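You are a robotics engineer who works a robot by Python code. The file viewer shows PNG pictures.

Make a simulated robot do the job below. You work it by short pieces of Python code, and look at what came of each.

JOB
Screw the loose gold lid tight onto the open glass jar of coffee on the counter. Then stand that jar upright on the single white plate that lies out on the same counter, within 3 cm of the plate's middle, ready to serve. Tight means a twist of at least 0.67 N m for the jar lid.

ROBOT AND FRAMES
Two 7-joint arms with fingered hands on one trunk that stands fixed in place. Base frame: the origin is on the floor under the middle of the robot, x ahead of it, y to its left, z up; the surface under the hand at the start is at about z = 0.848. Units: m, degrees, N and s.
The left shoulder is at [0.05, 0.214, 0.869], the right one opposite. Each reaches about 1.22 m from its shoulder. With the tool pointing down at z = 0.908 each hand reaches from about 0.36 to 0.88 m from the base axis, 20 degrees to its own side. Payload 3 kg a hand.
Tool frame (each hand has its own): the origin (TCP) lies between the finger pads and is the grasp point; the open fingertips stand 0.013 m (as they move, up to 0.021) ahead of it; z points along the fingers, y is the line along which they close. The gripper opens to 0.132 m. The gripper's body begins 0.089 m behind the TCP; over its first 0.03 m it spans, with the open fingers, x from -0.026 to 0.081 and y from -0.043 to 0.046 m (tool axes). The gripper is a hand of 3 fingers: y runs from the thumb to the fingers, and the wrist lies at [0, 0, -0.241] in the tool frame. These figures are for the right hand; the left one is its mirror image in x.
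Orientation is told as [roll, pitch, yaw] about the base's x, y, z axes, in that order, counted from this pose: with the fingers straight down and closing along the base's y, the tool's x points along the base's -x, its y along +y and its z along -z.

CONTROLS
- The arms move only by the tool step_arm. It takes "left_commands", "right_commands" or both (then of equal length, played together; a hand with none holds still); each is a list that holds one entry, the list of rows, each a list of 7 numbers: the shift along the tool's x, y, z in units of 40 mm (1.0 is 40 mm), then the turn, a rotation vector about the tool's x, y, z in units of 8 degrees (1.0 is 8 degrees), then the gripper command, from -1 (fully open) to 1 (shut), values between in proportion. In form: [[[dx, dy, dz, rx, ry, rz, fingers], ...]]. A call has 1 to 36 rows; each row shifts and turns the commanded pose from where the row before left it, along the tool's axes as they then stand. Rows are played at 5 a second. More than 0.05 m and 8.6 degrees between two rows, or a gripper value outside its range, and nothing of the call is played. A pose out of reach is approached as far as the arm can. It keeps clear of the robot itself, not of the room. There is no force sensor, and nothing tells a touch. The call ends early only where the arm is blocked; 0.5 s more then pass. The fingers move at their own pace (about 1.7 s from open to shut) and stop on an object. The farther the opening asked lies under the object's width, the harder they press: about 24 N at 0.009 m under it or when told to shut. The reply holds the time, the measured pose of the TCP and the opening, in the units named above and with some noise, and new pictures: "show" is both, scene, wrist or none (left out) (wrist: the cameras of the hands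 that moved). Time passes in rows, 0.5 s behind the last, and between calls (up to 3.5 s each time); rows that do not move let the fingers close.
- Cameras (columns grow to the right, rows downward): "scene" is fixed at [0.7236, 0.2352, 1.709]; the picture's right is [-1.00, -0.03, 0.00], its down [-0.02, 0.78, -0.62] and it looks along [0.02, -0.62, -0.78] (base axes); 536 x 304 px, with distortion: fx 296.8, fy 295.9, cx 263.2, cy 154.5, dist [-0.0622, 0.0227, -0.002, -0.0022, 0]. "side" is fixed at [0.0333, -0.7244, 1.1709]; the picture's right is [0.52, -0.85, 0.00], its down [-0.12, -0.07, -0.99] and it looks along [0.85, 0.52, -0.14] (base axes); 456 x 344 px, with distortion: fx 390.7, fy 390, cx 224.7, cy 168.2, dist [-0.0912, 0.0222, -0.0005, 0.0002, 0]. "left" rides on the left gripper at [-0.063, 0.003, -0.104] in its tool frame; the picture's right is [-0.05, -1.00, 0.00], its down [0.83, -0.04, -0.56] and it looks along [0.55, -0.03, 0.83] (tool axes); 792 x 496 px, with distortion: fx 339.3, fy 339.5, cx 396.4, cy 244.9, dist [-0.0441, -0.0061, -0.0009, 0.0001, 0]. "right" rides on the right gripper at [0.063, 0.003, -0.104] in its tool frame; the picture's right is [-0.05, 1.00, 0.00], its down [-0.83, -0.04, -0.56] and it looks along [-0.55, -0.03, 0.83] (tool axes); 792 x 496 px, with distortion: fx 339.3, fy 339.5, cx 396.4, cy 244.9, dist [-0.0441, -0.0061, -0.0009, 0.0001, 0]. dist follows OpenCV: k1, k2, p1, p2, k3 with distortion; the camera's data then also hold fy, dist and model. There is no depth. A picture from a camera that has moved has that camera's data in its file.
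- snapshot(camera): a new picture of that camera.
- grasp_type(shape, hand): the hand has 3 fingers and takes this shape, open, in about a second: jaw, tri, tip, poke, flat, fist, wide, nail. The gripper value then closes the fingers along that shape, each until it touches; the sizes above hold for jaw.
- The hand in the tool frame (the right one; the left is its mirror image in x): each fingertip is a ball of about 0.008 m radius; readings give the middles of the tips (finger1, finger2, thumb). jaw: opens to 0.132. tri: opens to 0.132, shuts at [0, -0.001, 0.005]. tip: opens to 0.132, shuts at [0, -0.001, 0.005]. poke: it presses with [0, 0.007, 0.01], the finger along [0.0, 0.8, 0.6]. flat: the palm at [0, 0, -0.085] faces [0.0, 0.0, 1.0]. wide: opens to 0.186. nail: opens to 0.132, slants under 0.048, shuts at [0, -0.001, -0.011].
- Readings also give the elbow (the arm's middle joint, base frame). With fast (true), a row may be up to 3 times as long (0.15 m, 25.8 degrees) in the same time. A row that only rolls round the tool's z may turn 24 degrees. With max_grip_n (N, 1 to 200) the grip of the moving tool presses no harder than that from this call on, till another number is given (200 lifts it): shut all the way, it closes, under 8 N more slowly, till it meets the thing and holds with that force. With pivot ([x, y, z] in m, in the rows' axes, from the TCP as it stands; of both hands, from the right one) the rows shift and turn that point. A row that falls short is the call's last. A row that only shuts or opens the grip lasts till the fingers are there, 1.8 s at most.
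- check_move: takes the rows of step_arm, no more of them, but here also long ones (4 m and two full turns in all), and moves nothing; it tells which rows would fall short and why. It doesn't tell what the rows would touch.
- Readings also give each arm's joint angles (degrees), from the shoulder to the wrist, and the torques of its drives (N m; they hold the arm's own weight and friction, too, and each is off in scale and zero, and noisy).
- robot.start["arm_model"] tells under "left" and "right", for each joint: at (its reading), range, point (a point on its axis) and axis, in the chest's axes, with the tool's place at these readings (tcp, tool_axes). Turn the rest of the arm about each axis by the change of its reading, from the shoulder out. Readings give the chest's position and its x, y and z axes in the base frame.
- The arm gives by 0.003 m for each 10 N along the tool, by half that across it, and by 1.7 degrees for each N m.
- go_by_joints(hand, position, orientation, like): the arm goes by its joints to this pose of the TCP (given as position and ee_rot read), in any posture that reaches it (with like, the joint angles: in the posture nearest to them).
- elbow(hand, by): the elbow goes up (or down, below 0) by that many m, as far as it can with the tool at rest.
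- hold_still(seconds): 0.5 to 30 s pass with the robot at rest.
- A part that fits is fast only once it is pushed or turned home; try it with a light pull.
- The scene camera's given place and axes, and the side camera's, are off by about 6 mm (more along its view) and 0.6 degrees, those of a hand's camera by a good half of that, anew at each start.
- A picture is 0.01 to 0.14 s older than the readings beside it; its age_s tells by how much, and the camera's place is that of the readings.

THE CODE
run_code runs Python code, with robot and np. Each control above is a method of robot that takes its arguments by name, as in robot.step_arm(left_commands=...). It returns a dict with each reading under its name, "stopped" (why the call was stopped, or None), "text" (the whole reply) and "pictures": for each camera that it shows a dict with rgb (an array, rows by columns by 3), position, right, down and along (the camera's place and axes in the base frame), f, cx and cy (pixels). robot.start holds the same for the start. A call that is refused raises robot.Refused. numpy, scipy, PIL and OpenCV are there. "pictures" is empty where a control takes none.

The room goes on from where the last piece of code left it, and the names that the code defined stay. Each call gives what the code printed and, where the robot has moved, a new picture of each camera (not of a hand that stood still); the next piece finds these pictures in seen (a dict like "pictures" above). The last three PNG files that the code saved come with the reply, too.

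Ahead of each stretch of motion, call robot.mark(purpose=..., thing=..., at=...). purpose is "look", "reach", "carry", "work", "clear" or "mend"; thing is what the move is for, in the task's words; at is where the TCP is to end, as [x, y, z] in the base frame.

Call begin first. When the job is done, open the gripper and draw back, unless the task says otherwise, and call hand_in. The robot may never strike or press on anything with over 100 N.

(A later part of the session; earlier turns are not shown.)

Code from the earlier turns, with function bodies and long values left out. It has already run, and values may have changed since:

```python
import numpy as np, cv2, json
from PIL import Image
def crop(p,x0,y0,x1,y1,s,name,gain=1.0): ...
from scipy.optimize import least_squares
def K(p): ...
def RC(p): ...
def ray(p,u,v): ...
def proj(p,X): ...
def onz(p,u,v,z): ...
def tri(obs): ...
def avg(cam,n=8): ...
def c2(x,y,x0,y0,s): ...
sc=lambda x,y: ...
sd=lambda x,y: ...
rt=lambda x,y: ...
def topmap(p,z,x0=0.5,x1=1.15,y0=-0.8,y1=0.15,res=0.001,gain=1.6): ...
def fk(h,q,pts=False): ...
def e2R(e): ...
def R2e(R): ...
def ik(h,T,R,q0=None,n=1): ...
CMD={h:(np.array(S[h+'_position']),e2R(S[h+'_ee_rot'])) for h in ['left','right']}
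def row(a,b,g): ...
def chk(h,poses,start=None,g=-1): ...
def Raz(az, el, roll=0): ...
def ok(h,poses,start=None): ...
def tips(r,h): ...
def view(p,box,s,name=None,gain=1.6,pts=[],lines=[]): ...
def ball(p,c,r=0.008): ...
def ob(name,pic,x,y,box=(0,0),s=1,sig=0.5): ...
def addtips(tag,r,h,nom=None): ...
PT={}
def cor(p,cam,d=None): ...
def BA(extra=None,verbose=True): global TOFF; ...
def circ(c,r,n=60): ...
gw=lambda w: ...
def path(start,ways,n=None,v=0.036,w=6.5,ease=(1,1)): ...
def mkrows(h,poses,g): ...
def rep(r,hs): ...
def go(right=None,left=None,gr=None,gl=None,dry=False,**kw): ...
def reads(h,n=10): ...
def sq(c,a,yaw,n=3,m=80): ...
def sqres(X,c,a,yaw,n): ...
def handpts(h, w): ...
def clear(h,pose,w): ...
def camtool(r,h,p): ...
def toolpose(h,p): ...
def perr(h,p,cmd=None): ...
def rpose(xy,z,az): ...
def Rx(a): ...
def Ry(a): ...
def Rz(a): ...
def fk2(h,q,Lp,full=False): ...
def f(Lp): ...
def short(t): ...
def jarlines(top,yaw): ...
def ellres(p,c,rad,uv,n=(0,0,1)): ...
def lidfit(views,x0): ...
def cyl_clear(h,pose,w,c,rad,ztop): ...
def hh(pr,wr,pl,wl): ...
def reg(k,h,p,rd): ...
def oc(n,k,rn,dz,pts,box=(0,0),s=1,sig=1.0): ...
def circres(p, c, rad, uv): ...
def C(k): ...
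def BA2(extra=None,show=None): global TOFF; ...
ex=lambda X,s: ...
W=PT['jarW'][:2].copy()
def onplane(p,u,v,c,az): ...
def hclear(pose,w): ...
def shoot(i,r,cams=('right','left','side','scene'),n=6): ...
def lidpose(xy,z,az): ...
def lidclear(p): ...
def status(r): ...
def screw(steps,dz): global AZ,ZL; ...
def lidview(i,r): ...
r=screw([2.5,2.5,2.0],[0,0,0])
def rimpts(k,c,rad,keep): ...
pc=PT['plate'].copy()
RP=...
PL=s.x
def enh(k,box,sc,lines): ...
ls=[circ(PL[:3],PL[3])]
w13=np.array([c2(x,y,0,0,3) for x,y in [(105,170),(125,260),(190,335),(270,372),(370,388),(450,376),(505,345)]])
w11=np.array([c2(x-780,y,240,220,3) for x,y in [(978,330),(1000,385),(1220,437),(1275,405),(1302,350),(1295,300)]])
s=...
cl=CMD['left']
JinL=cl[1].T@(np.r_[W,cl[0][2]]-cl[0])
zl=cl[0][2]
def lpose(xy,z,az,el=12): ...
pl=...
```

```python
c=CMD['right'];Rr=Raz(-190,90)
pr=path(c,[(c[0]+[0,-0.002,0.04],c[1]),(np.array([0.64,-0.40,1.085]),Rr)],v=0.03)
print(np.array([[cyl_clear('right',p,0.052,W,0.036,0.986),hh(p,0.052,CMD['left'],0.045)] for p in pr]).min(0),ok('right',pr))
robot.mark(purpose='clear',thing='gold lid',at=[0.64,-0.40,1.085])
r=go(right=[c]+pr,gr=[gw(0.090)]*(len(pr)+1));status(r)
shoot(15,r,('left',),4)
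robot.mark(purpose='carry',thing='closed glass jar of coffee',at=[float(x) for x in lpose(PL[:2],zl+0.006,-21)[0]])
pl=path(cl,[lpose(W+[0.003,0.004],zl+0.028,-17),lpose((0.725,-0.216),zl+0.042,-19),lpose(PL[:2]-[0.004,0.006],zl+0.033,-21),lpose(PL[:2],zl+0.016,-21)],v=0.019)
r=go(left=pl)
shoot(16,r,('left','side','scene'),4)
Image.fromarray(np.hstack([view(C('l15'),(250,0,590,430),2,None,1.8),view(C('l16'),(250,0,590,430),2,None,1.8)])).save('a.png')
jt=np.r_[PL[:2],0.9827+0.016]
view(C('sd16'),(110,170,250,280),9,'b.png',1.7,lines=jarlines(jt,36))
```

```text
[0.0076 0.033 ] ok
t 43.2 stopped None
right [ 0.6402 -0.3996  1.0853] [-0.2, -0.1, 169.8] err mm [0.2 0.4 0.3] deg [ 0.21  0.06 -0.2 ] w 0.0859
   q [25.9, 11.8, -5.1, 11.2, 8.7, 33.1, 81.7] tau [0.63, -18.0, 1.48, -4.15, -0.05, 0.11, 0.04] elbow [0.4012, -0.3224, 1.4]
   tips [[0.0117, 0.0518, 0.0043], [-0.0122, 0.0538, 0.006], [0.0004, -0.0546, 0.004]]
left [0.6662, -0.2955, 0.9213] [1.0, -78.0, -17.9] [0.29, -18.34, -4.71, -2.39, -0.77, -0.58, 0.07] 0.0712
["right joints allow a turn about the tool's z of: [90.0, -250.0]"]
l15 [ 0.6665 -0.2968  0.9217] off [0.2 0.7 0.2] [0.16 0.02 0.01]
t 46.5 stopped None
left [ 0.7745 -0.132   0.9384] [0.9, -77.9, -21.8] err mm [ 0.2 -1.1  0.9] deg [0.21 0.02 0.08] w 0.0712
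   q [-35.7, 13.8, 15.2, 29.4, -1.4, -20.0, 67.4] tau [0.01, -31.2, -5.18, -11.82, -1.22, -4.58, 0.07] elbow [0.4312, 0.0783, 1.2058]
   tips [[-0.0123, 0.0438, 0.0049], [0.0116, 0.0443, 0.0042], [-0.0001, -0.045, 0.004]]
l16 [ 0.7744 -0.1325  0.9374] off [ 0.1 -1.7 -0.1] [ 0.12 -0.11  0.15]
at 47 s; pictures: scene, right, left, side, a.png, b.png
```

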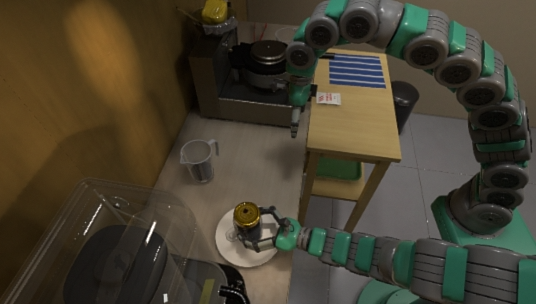

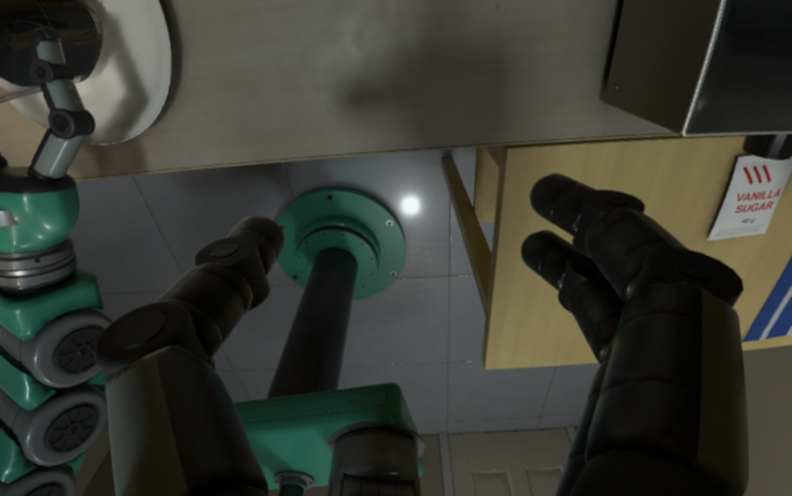

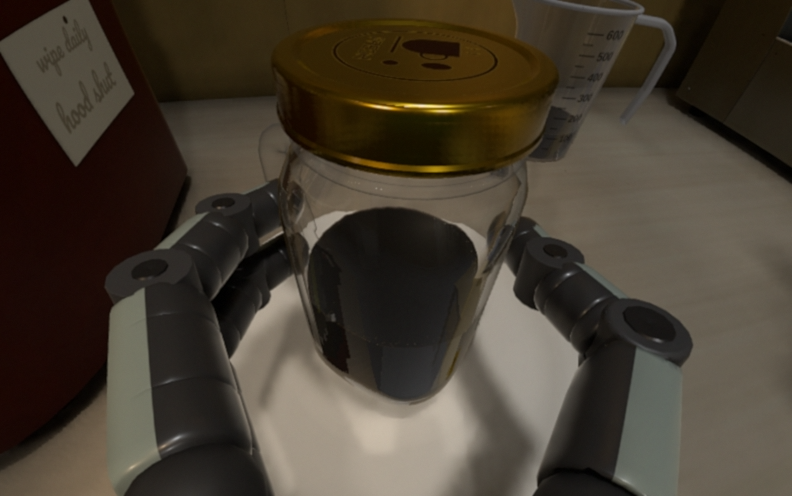

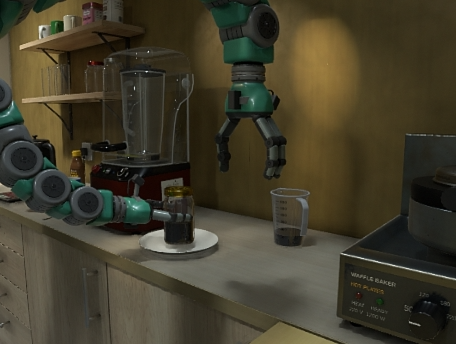

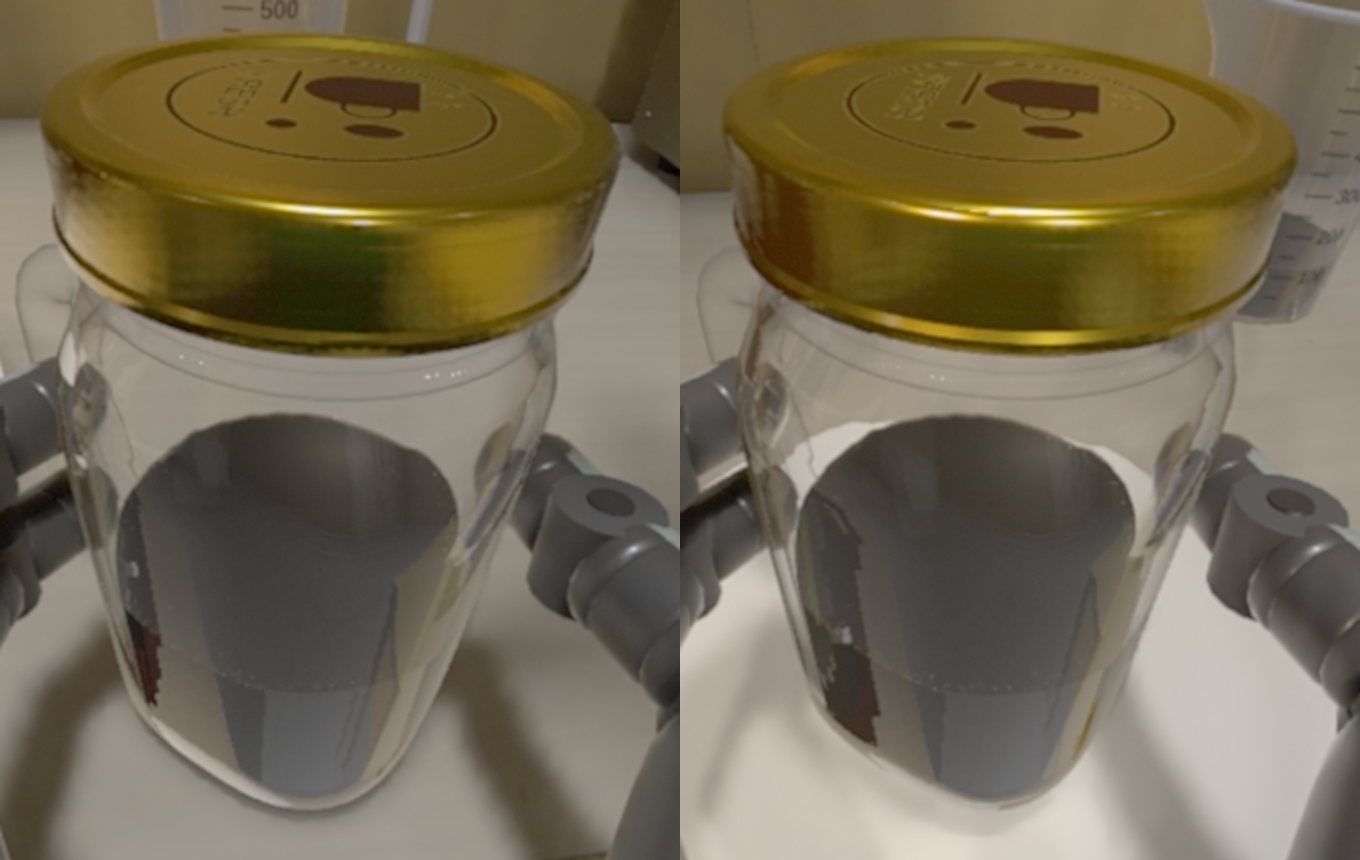

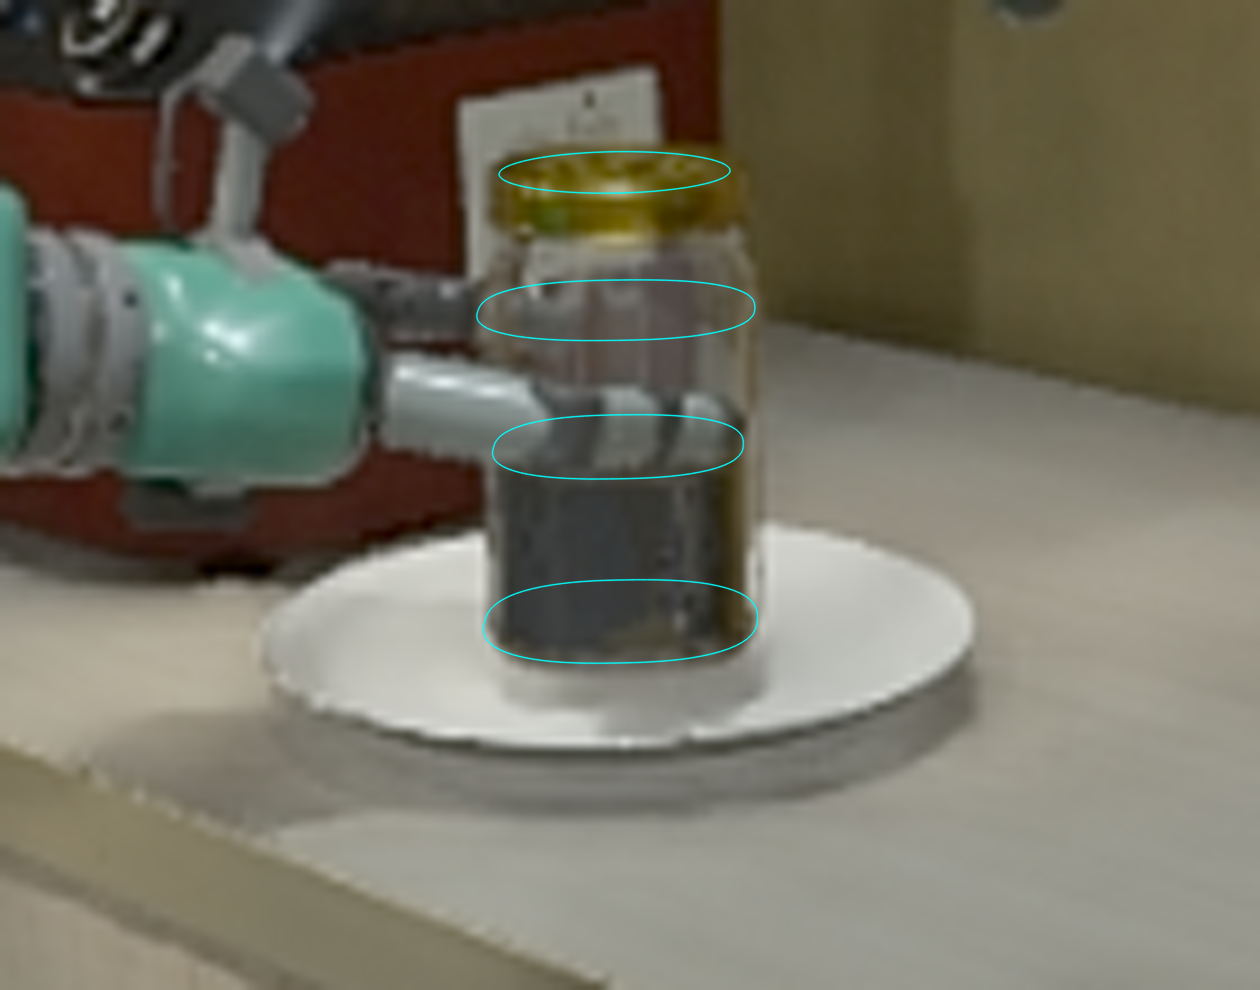

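```python
xy=PL[:2]+[0,0.001]
r=go(left=[lpose(xy,zl+d,-21) for d in [0.013,0.009,0.0065,0.005,0.0045]])
shoot(17,r,('left','side'),4)
view(C('sd17'),(110,170,250,280),9,'b.png',1.7)
```

```text
t 47.7 stopped None
left [ 0.7727 -0.1302  0.9274] [1.1, -78.1, -21.9] err mm [-1.6 -0.3  1.4] deg [ 0.18 -0.18  0.18] w 0.0712
   q [-35.5, 14.2, 15.3, 29.5, -2.3, -20.3, 67.8] tau [0.08, -22.25, -4.39, -5.54, -0.74, -1.79, 0.03] elbow [0.4382, 0.0795, 1.1994]
   tips [[-0.0123, 0.0438, 0.0049], [0.0116, 0.0443, 0.0042], [-0.0001, -0.045, 0.004]]
l17 [ 0.7738 -0.1297  0.9273] off [-0.5  0.2  1.3] [ 0.29 -0.1   0.06]
at 48 s; pictures: scene, left, side, b.png
```

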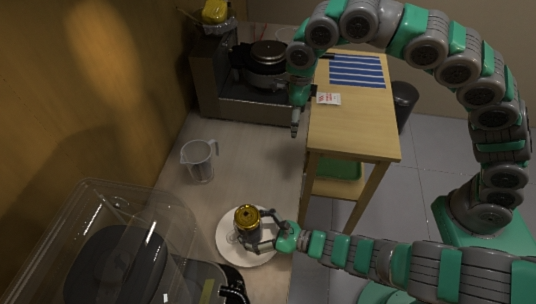

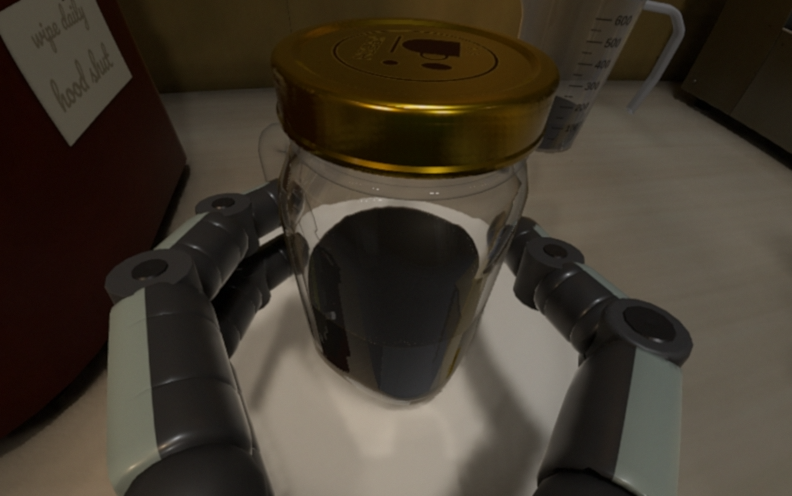

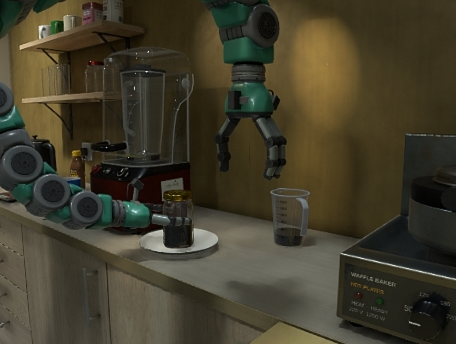

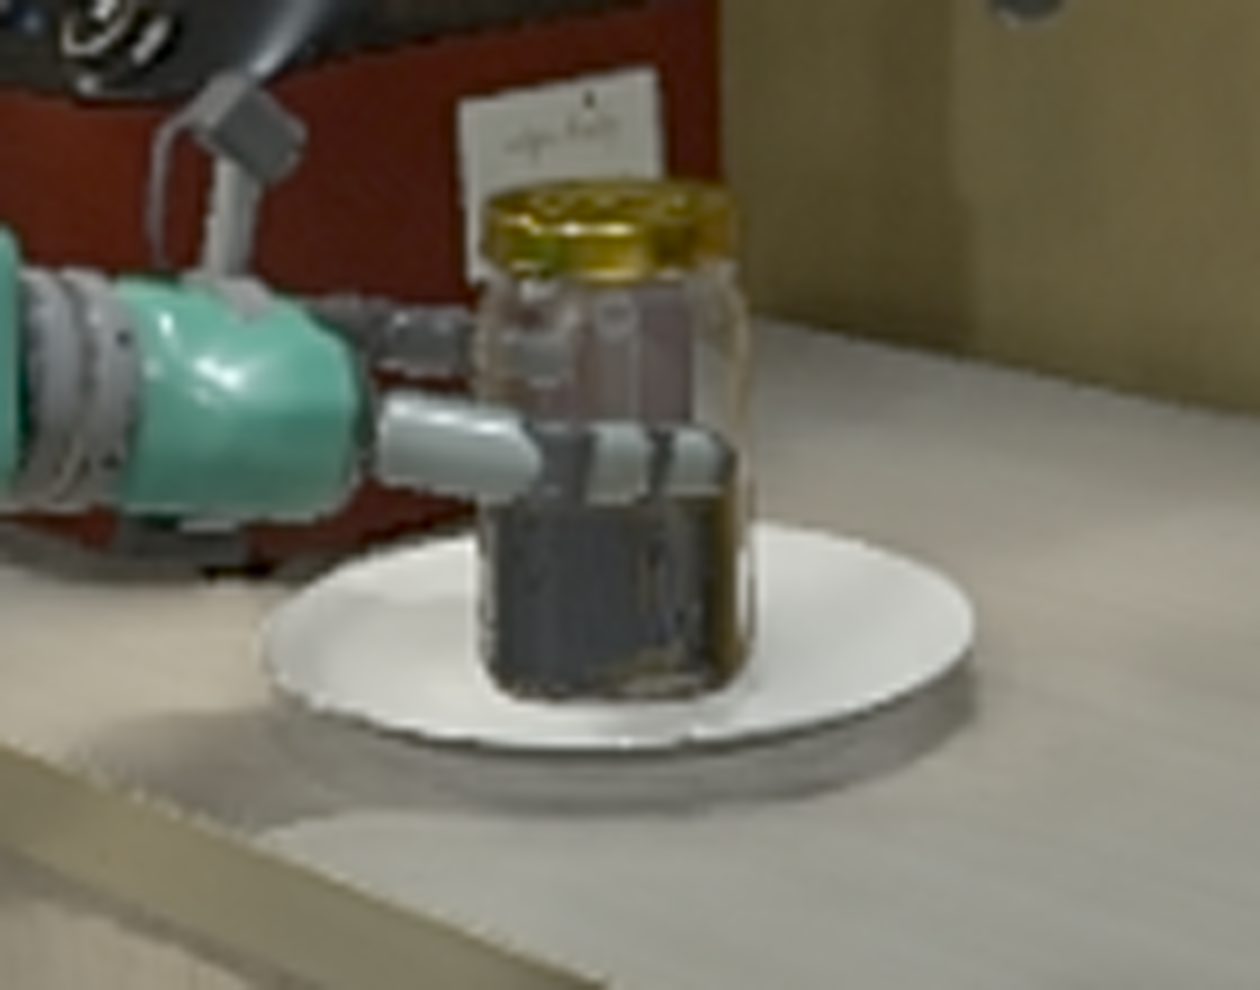

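```python
c=CMD['left'];z=c[1][:,2]
end=(c[0]-0.135*z+[0,0,0.03],Raz(-21,22))
pl=path(c,[(c[0]-0.06*z+[0,0,0.002],c[1]),end],v=0.024)
print(ok('left',pl),min(cyl_clear('left',p,0.062,PL[:2],0.042,0.992) for p in pl))
assert ok('left',pl)=='ok'
robot.mark(purpose='clear',thing='closed glass jar of coffee',at=[float(x) for x in end[0]])
r=go(left=[c]+pl,gl=[gw(0.108)]*(len(pl)+1))
shoot(18,r,('left','side','scene'),6)
top=np.r_[PL[:2],0.9905];ls=[circ(top,0.0349),circ(PL[:3],PL[3])]
view(C('l18'),(150,0,650,330),3,'a.png',1.8,lines=ls)
Image.fromarray(np.hstack([view(C('sd18'),(120,170,240,270),7,None,1.7,lines=ls),view(C('sc18'),(200,185,300,285),7,None,1.5,lines=ls)])).save('b.png')
Image.fromarray(np.hstack([view(C('sc0'),(150,10,400,290),3,None,1.6),view(C('sc18'),(150,10,400,290),3,None,1.6)])).save('c.png')
```

```text
ok 0.0100407178535123
t 51.4 stopped None
left [ 0.6514 -0.0845  0.9831] [-0.3, -68.2, -20.8] err mm [ 0.4 -2.  -1. ] deg [-0.18 -0.15 -0.08] w 0.1065
   q [-30.4, 6.4, 12.7, 35.6, 11.0, -18.0, 61.3] tau [0.3, -12.55, -3.59, -3.03, -0.84, -0.59, -0.05] elbow [0.3402, 0.1315, 1.3033]
   tips [[-0.0117, 0.0619, 0.0053], [0.0121, 0.0615, 0.006], [0.0003, -0.063, 0.0042]]
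l18 [ 0.6514 -0.0844  0.9833] off [ 0.3 -1.8 -0.8] [-0.22 -0.16 -0.21]
at 51 s; pictures: scene, left, side, a.png, b.png, c.png
```

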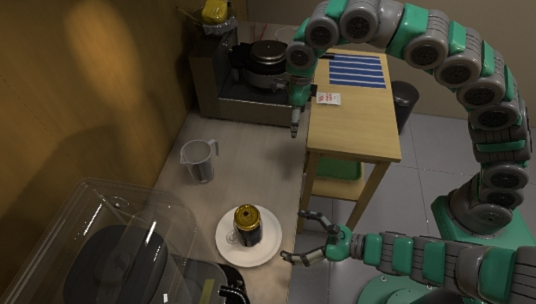

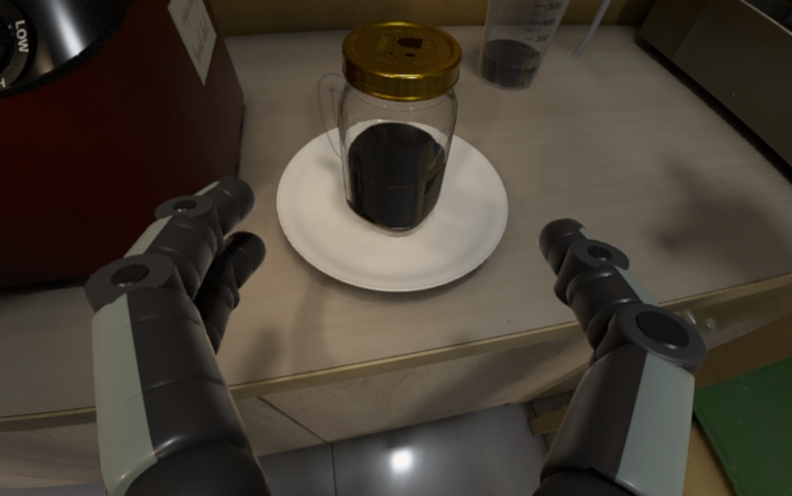

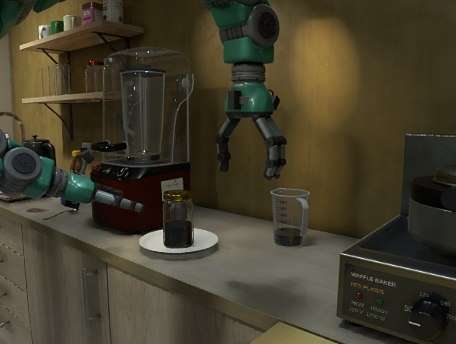

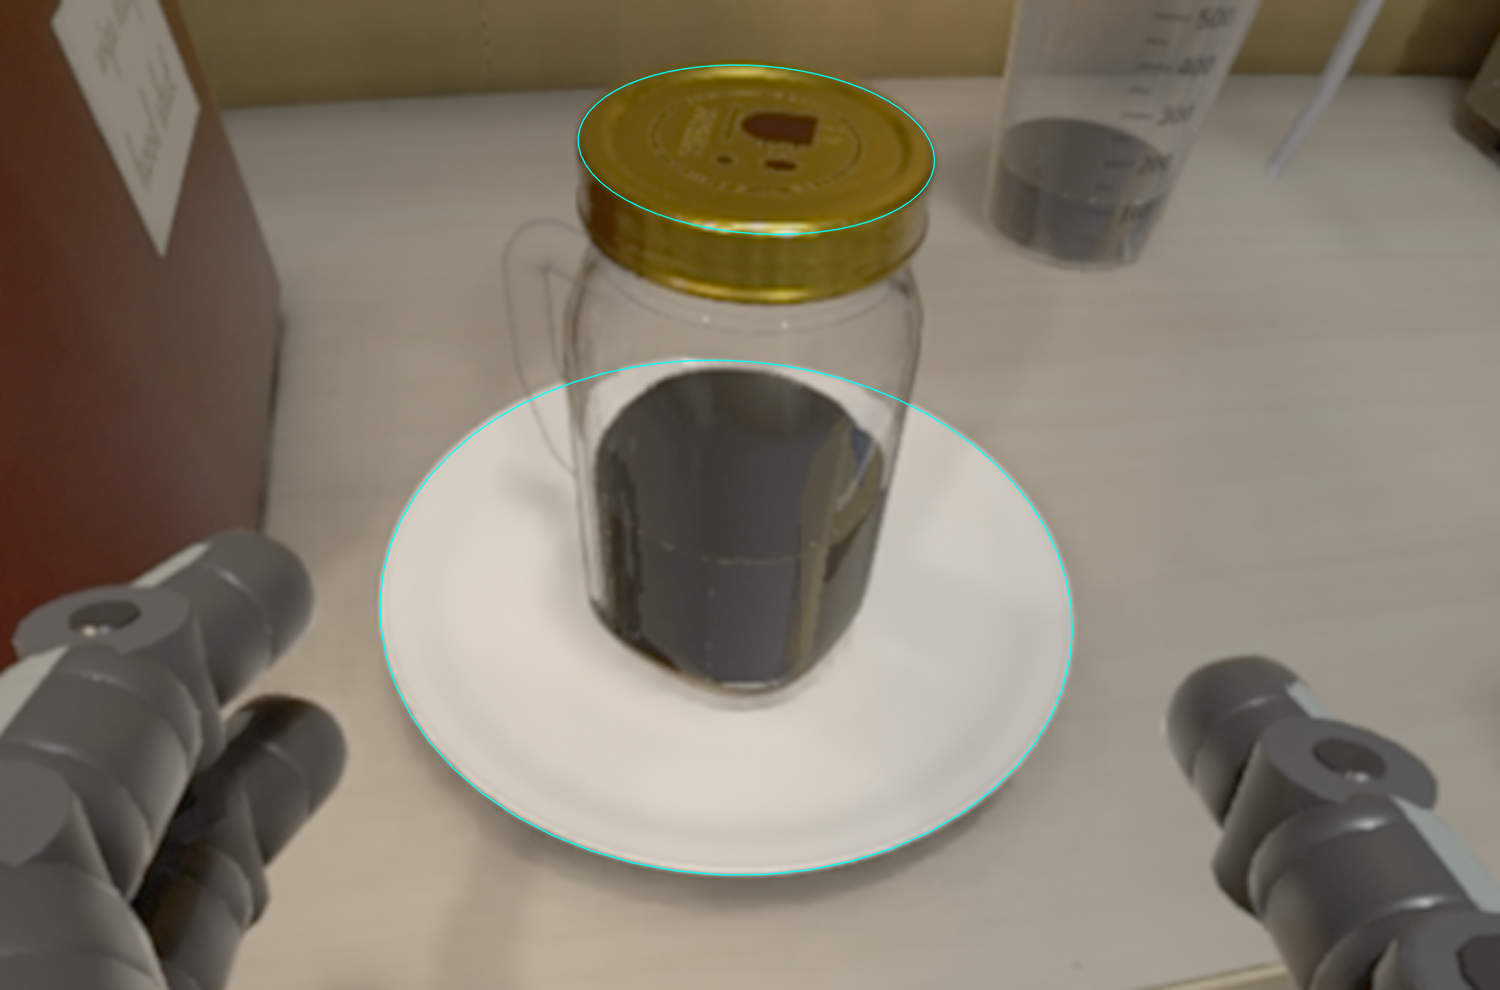

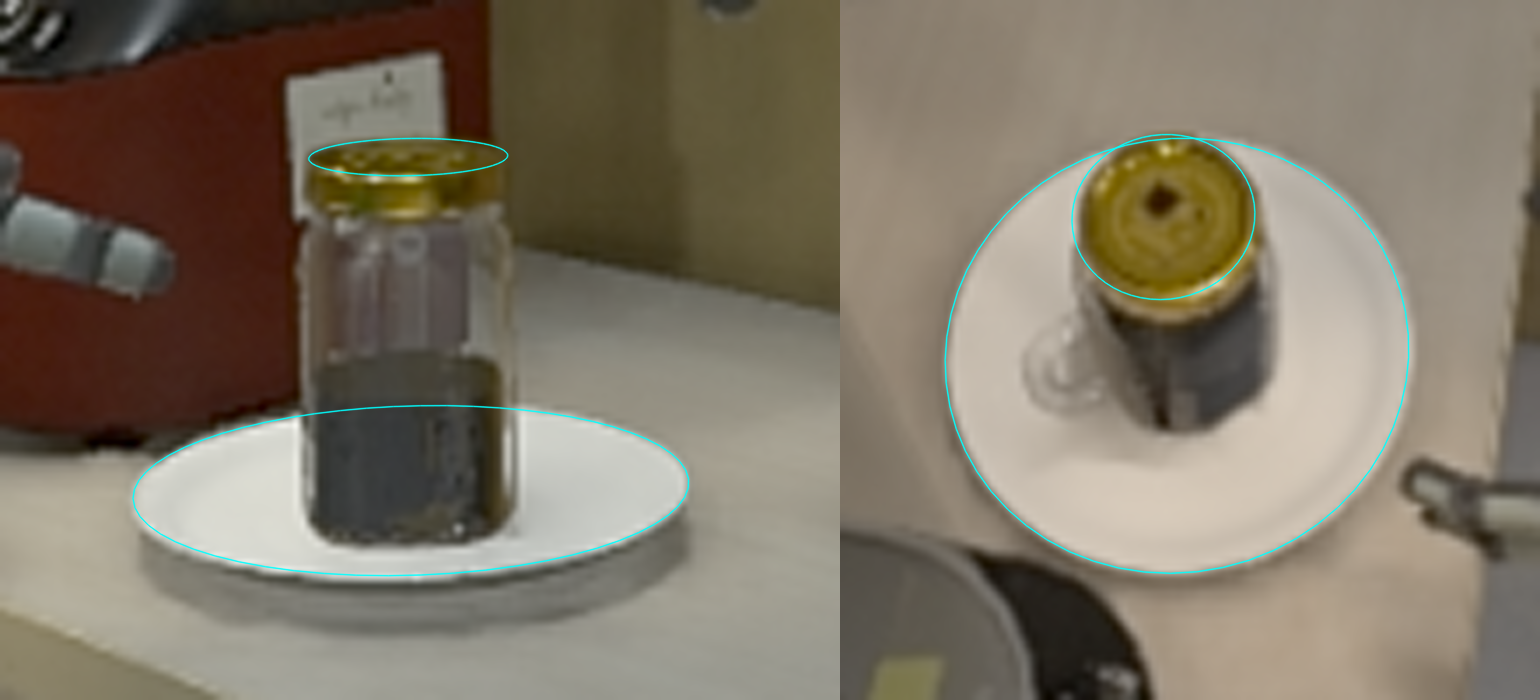

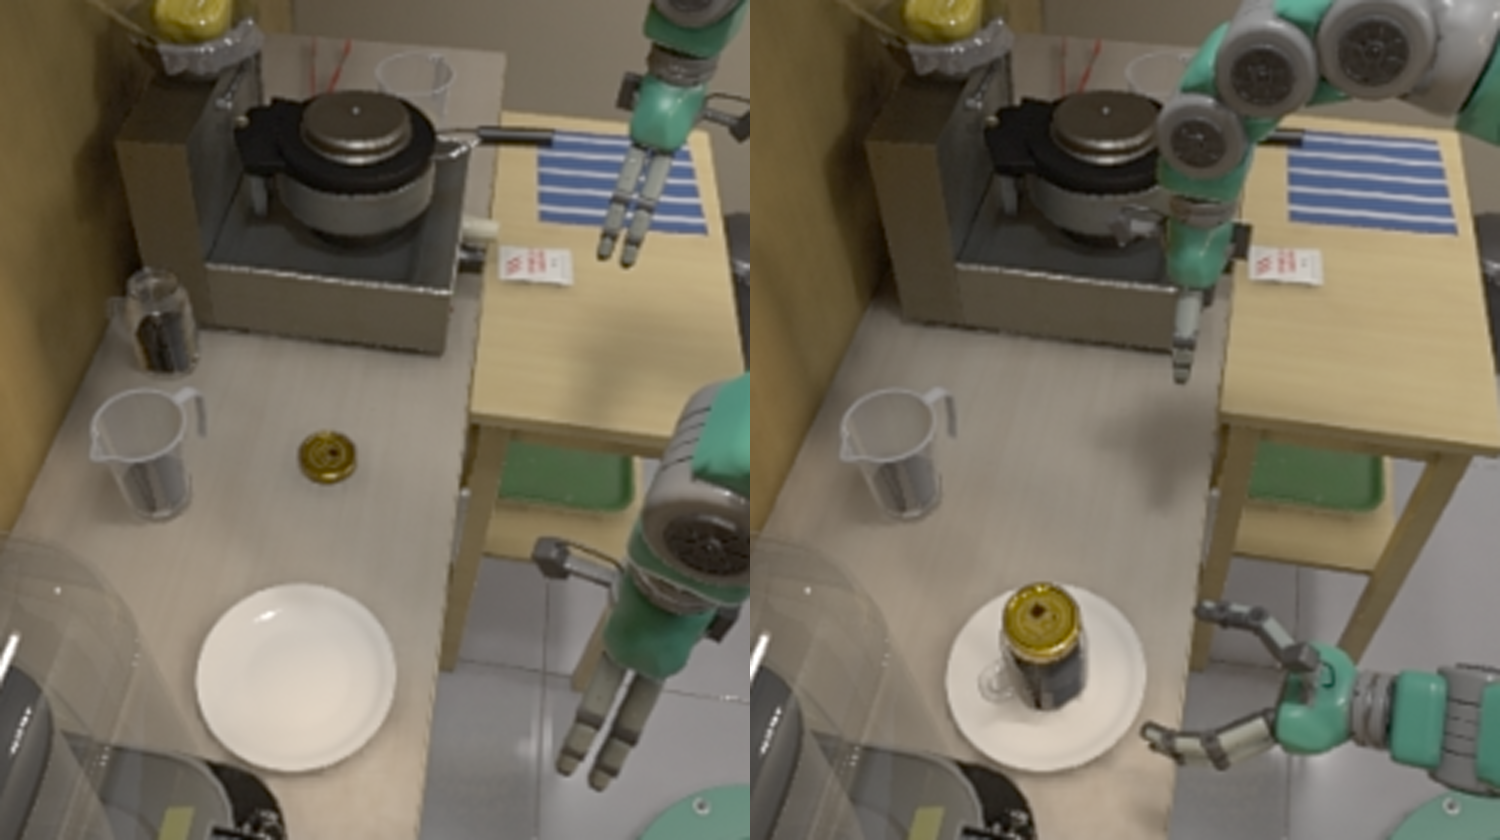

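Request:
hand_in()

```text
Handed in.
```

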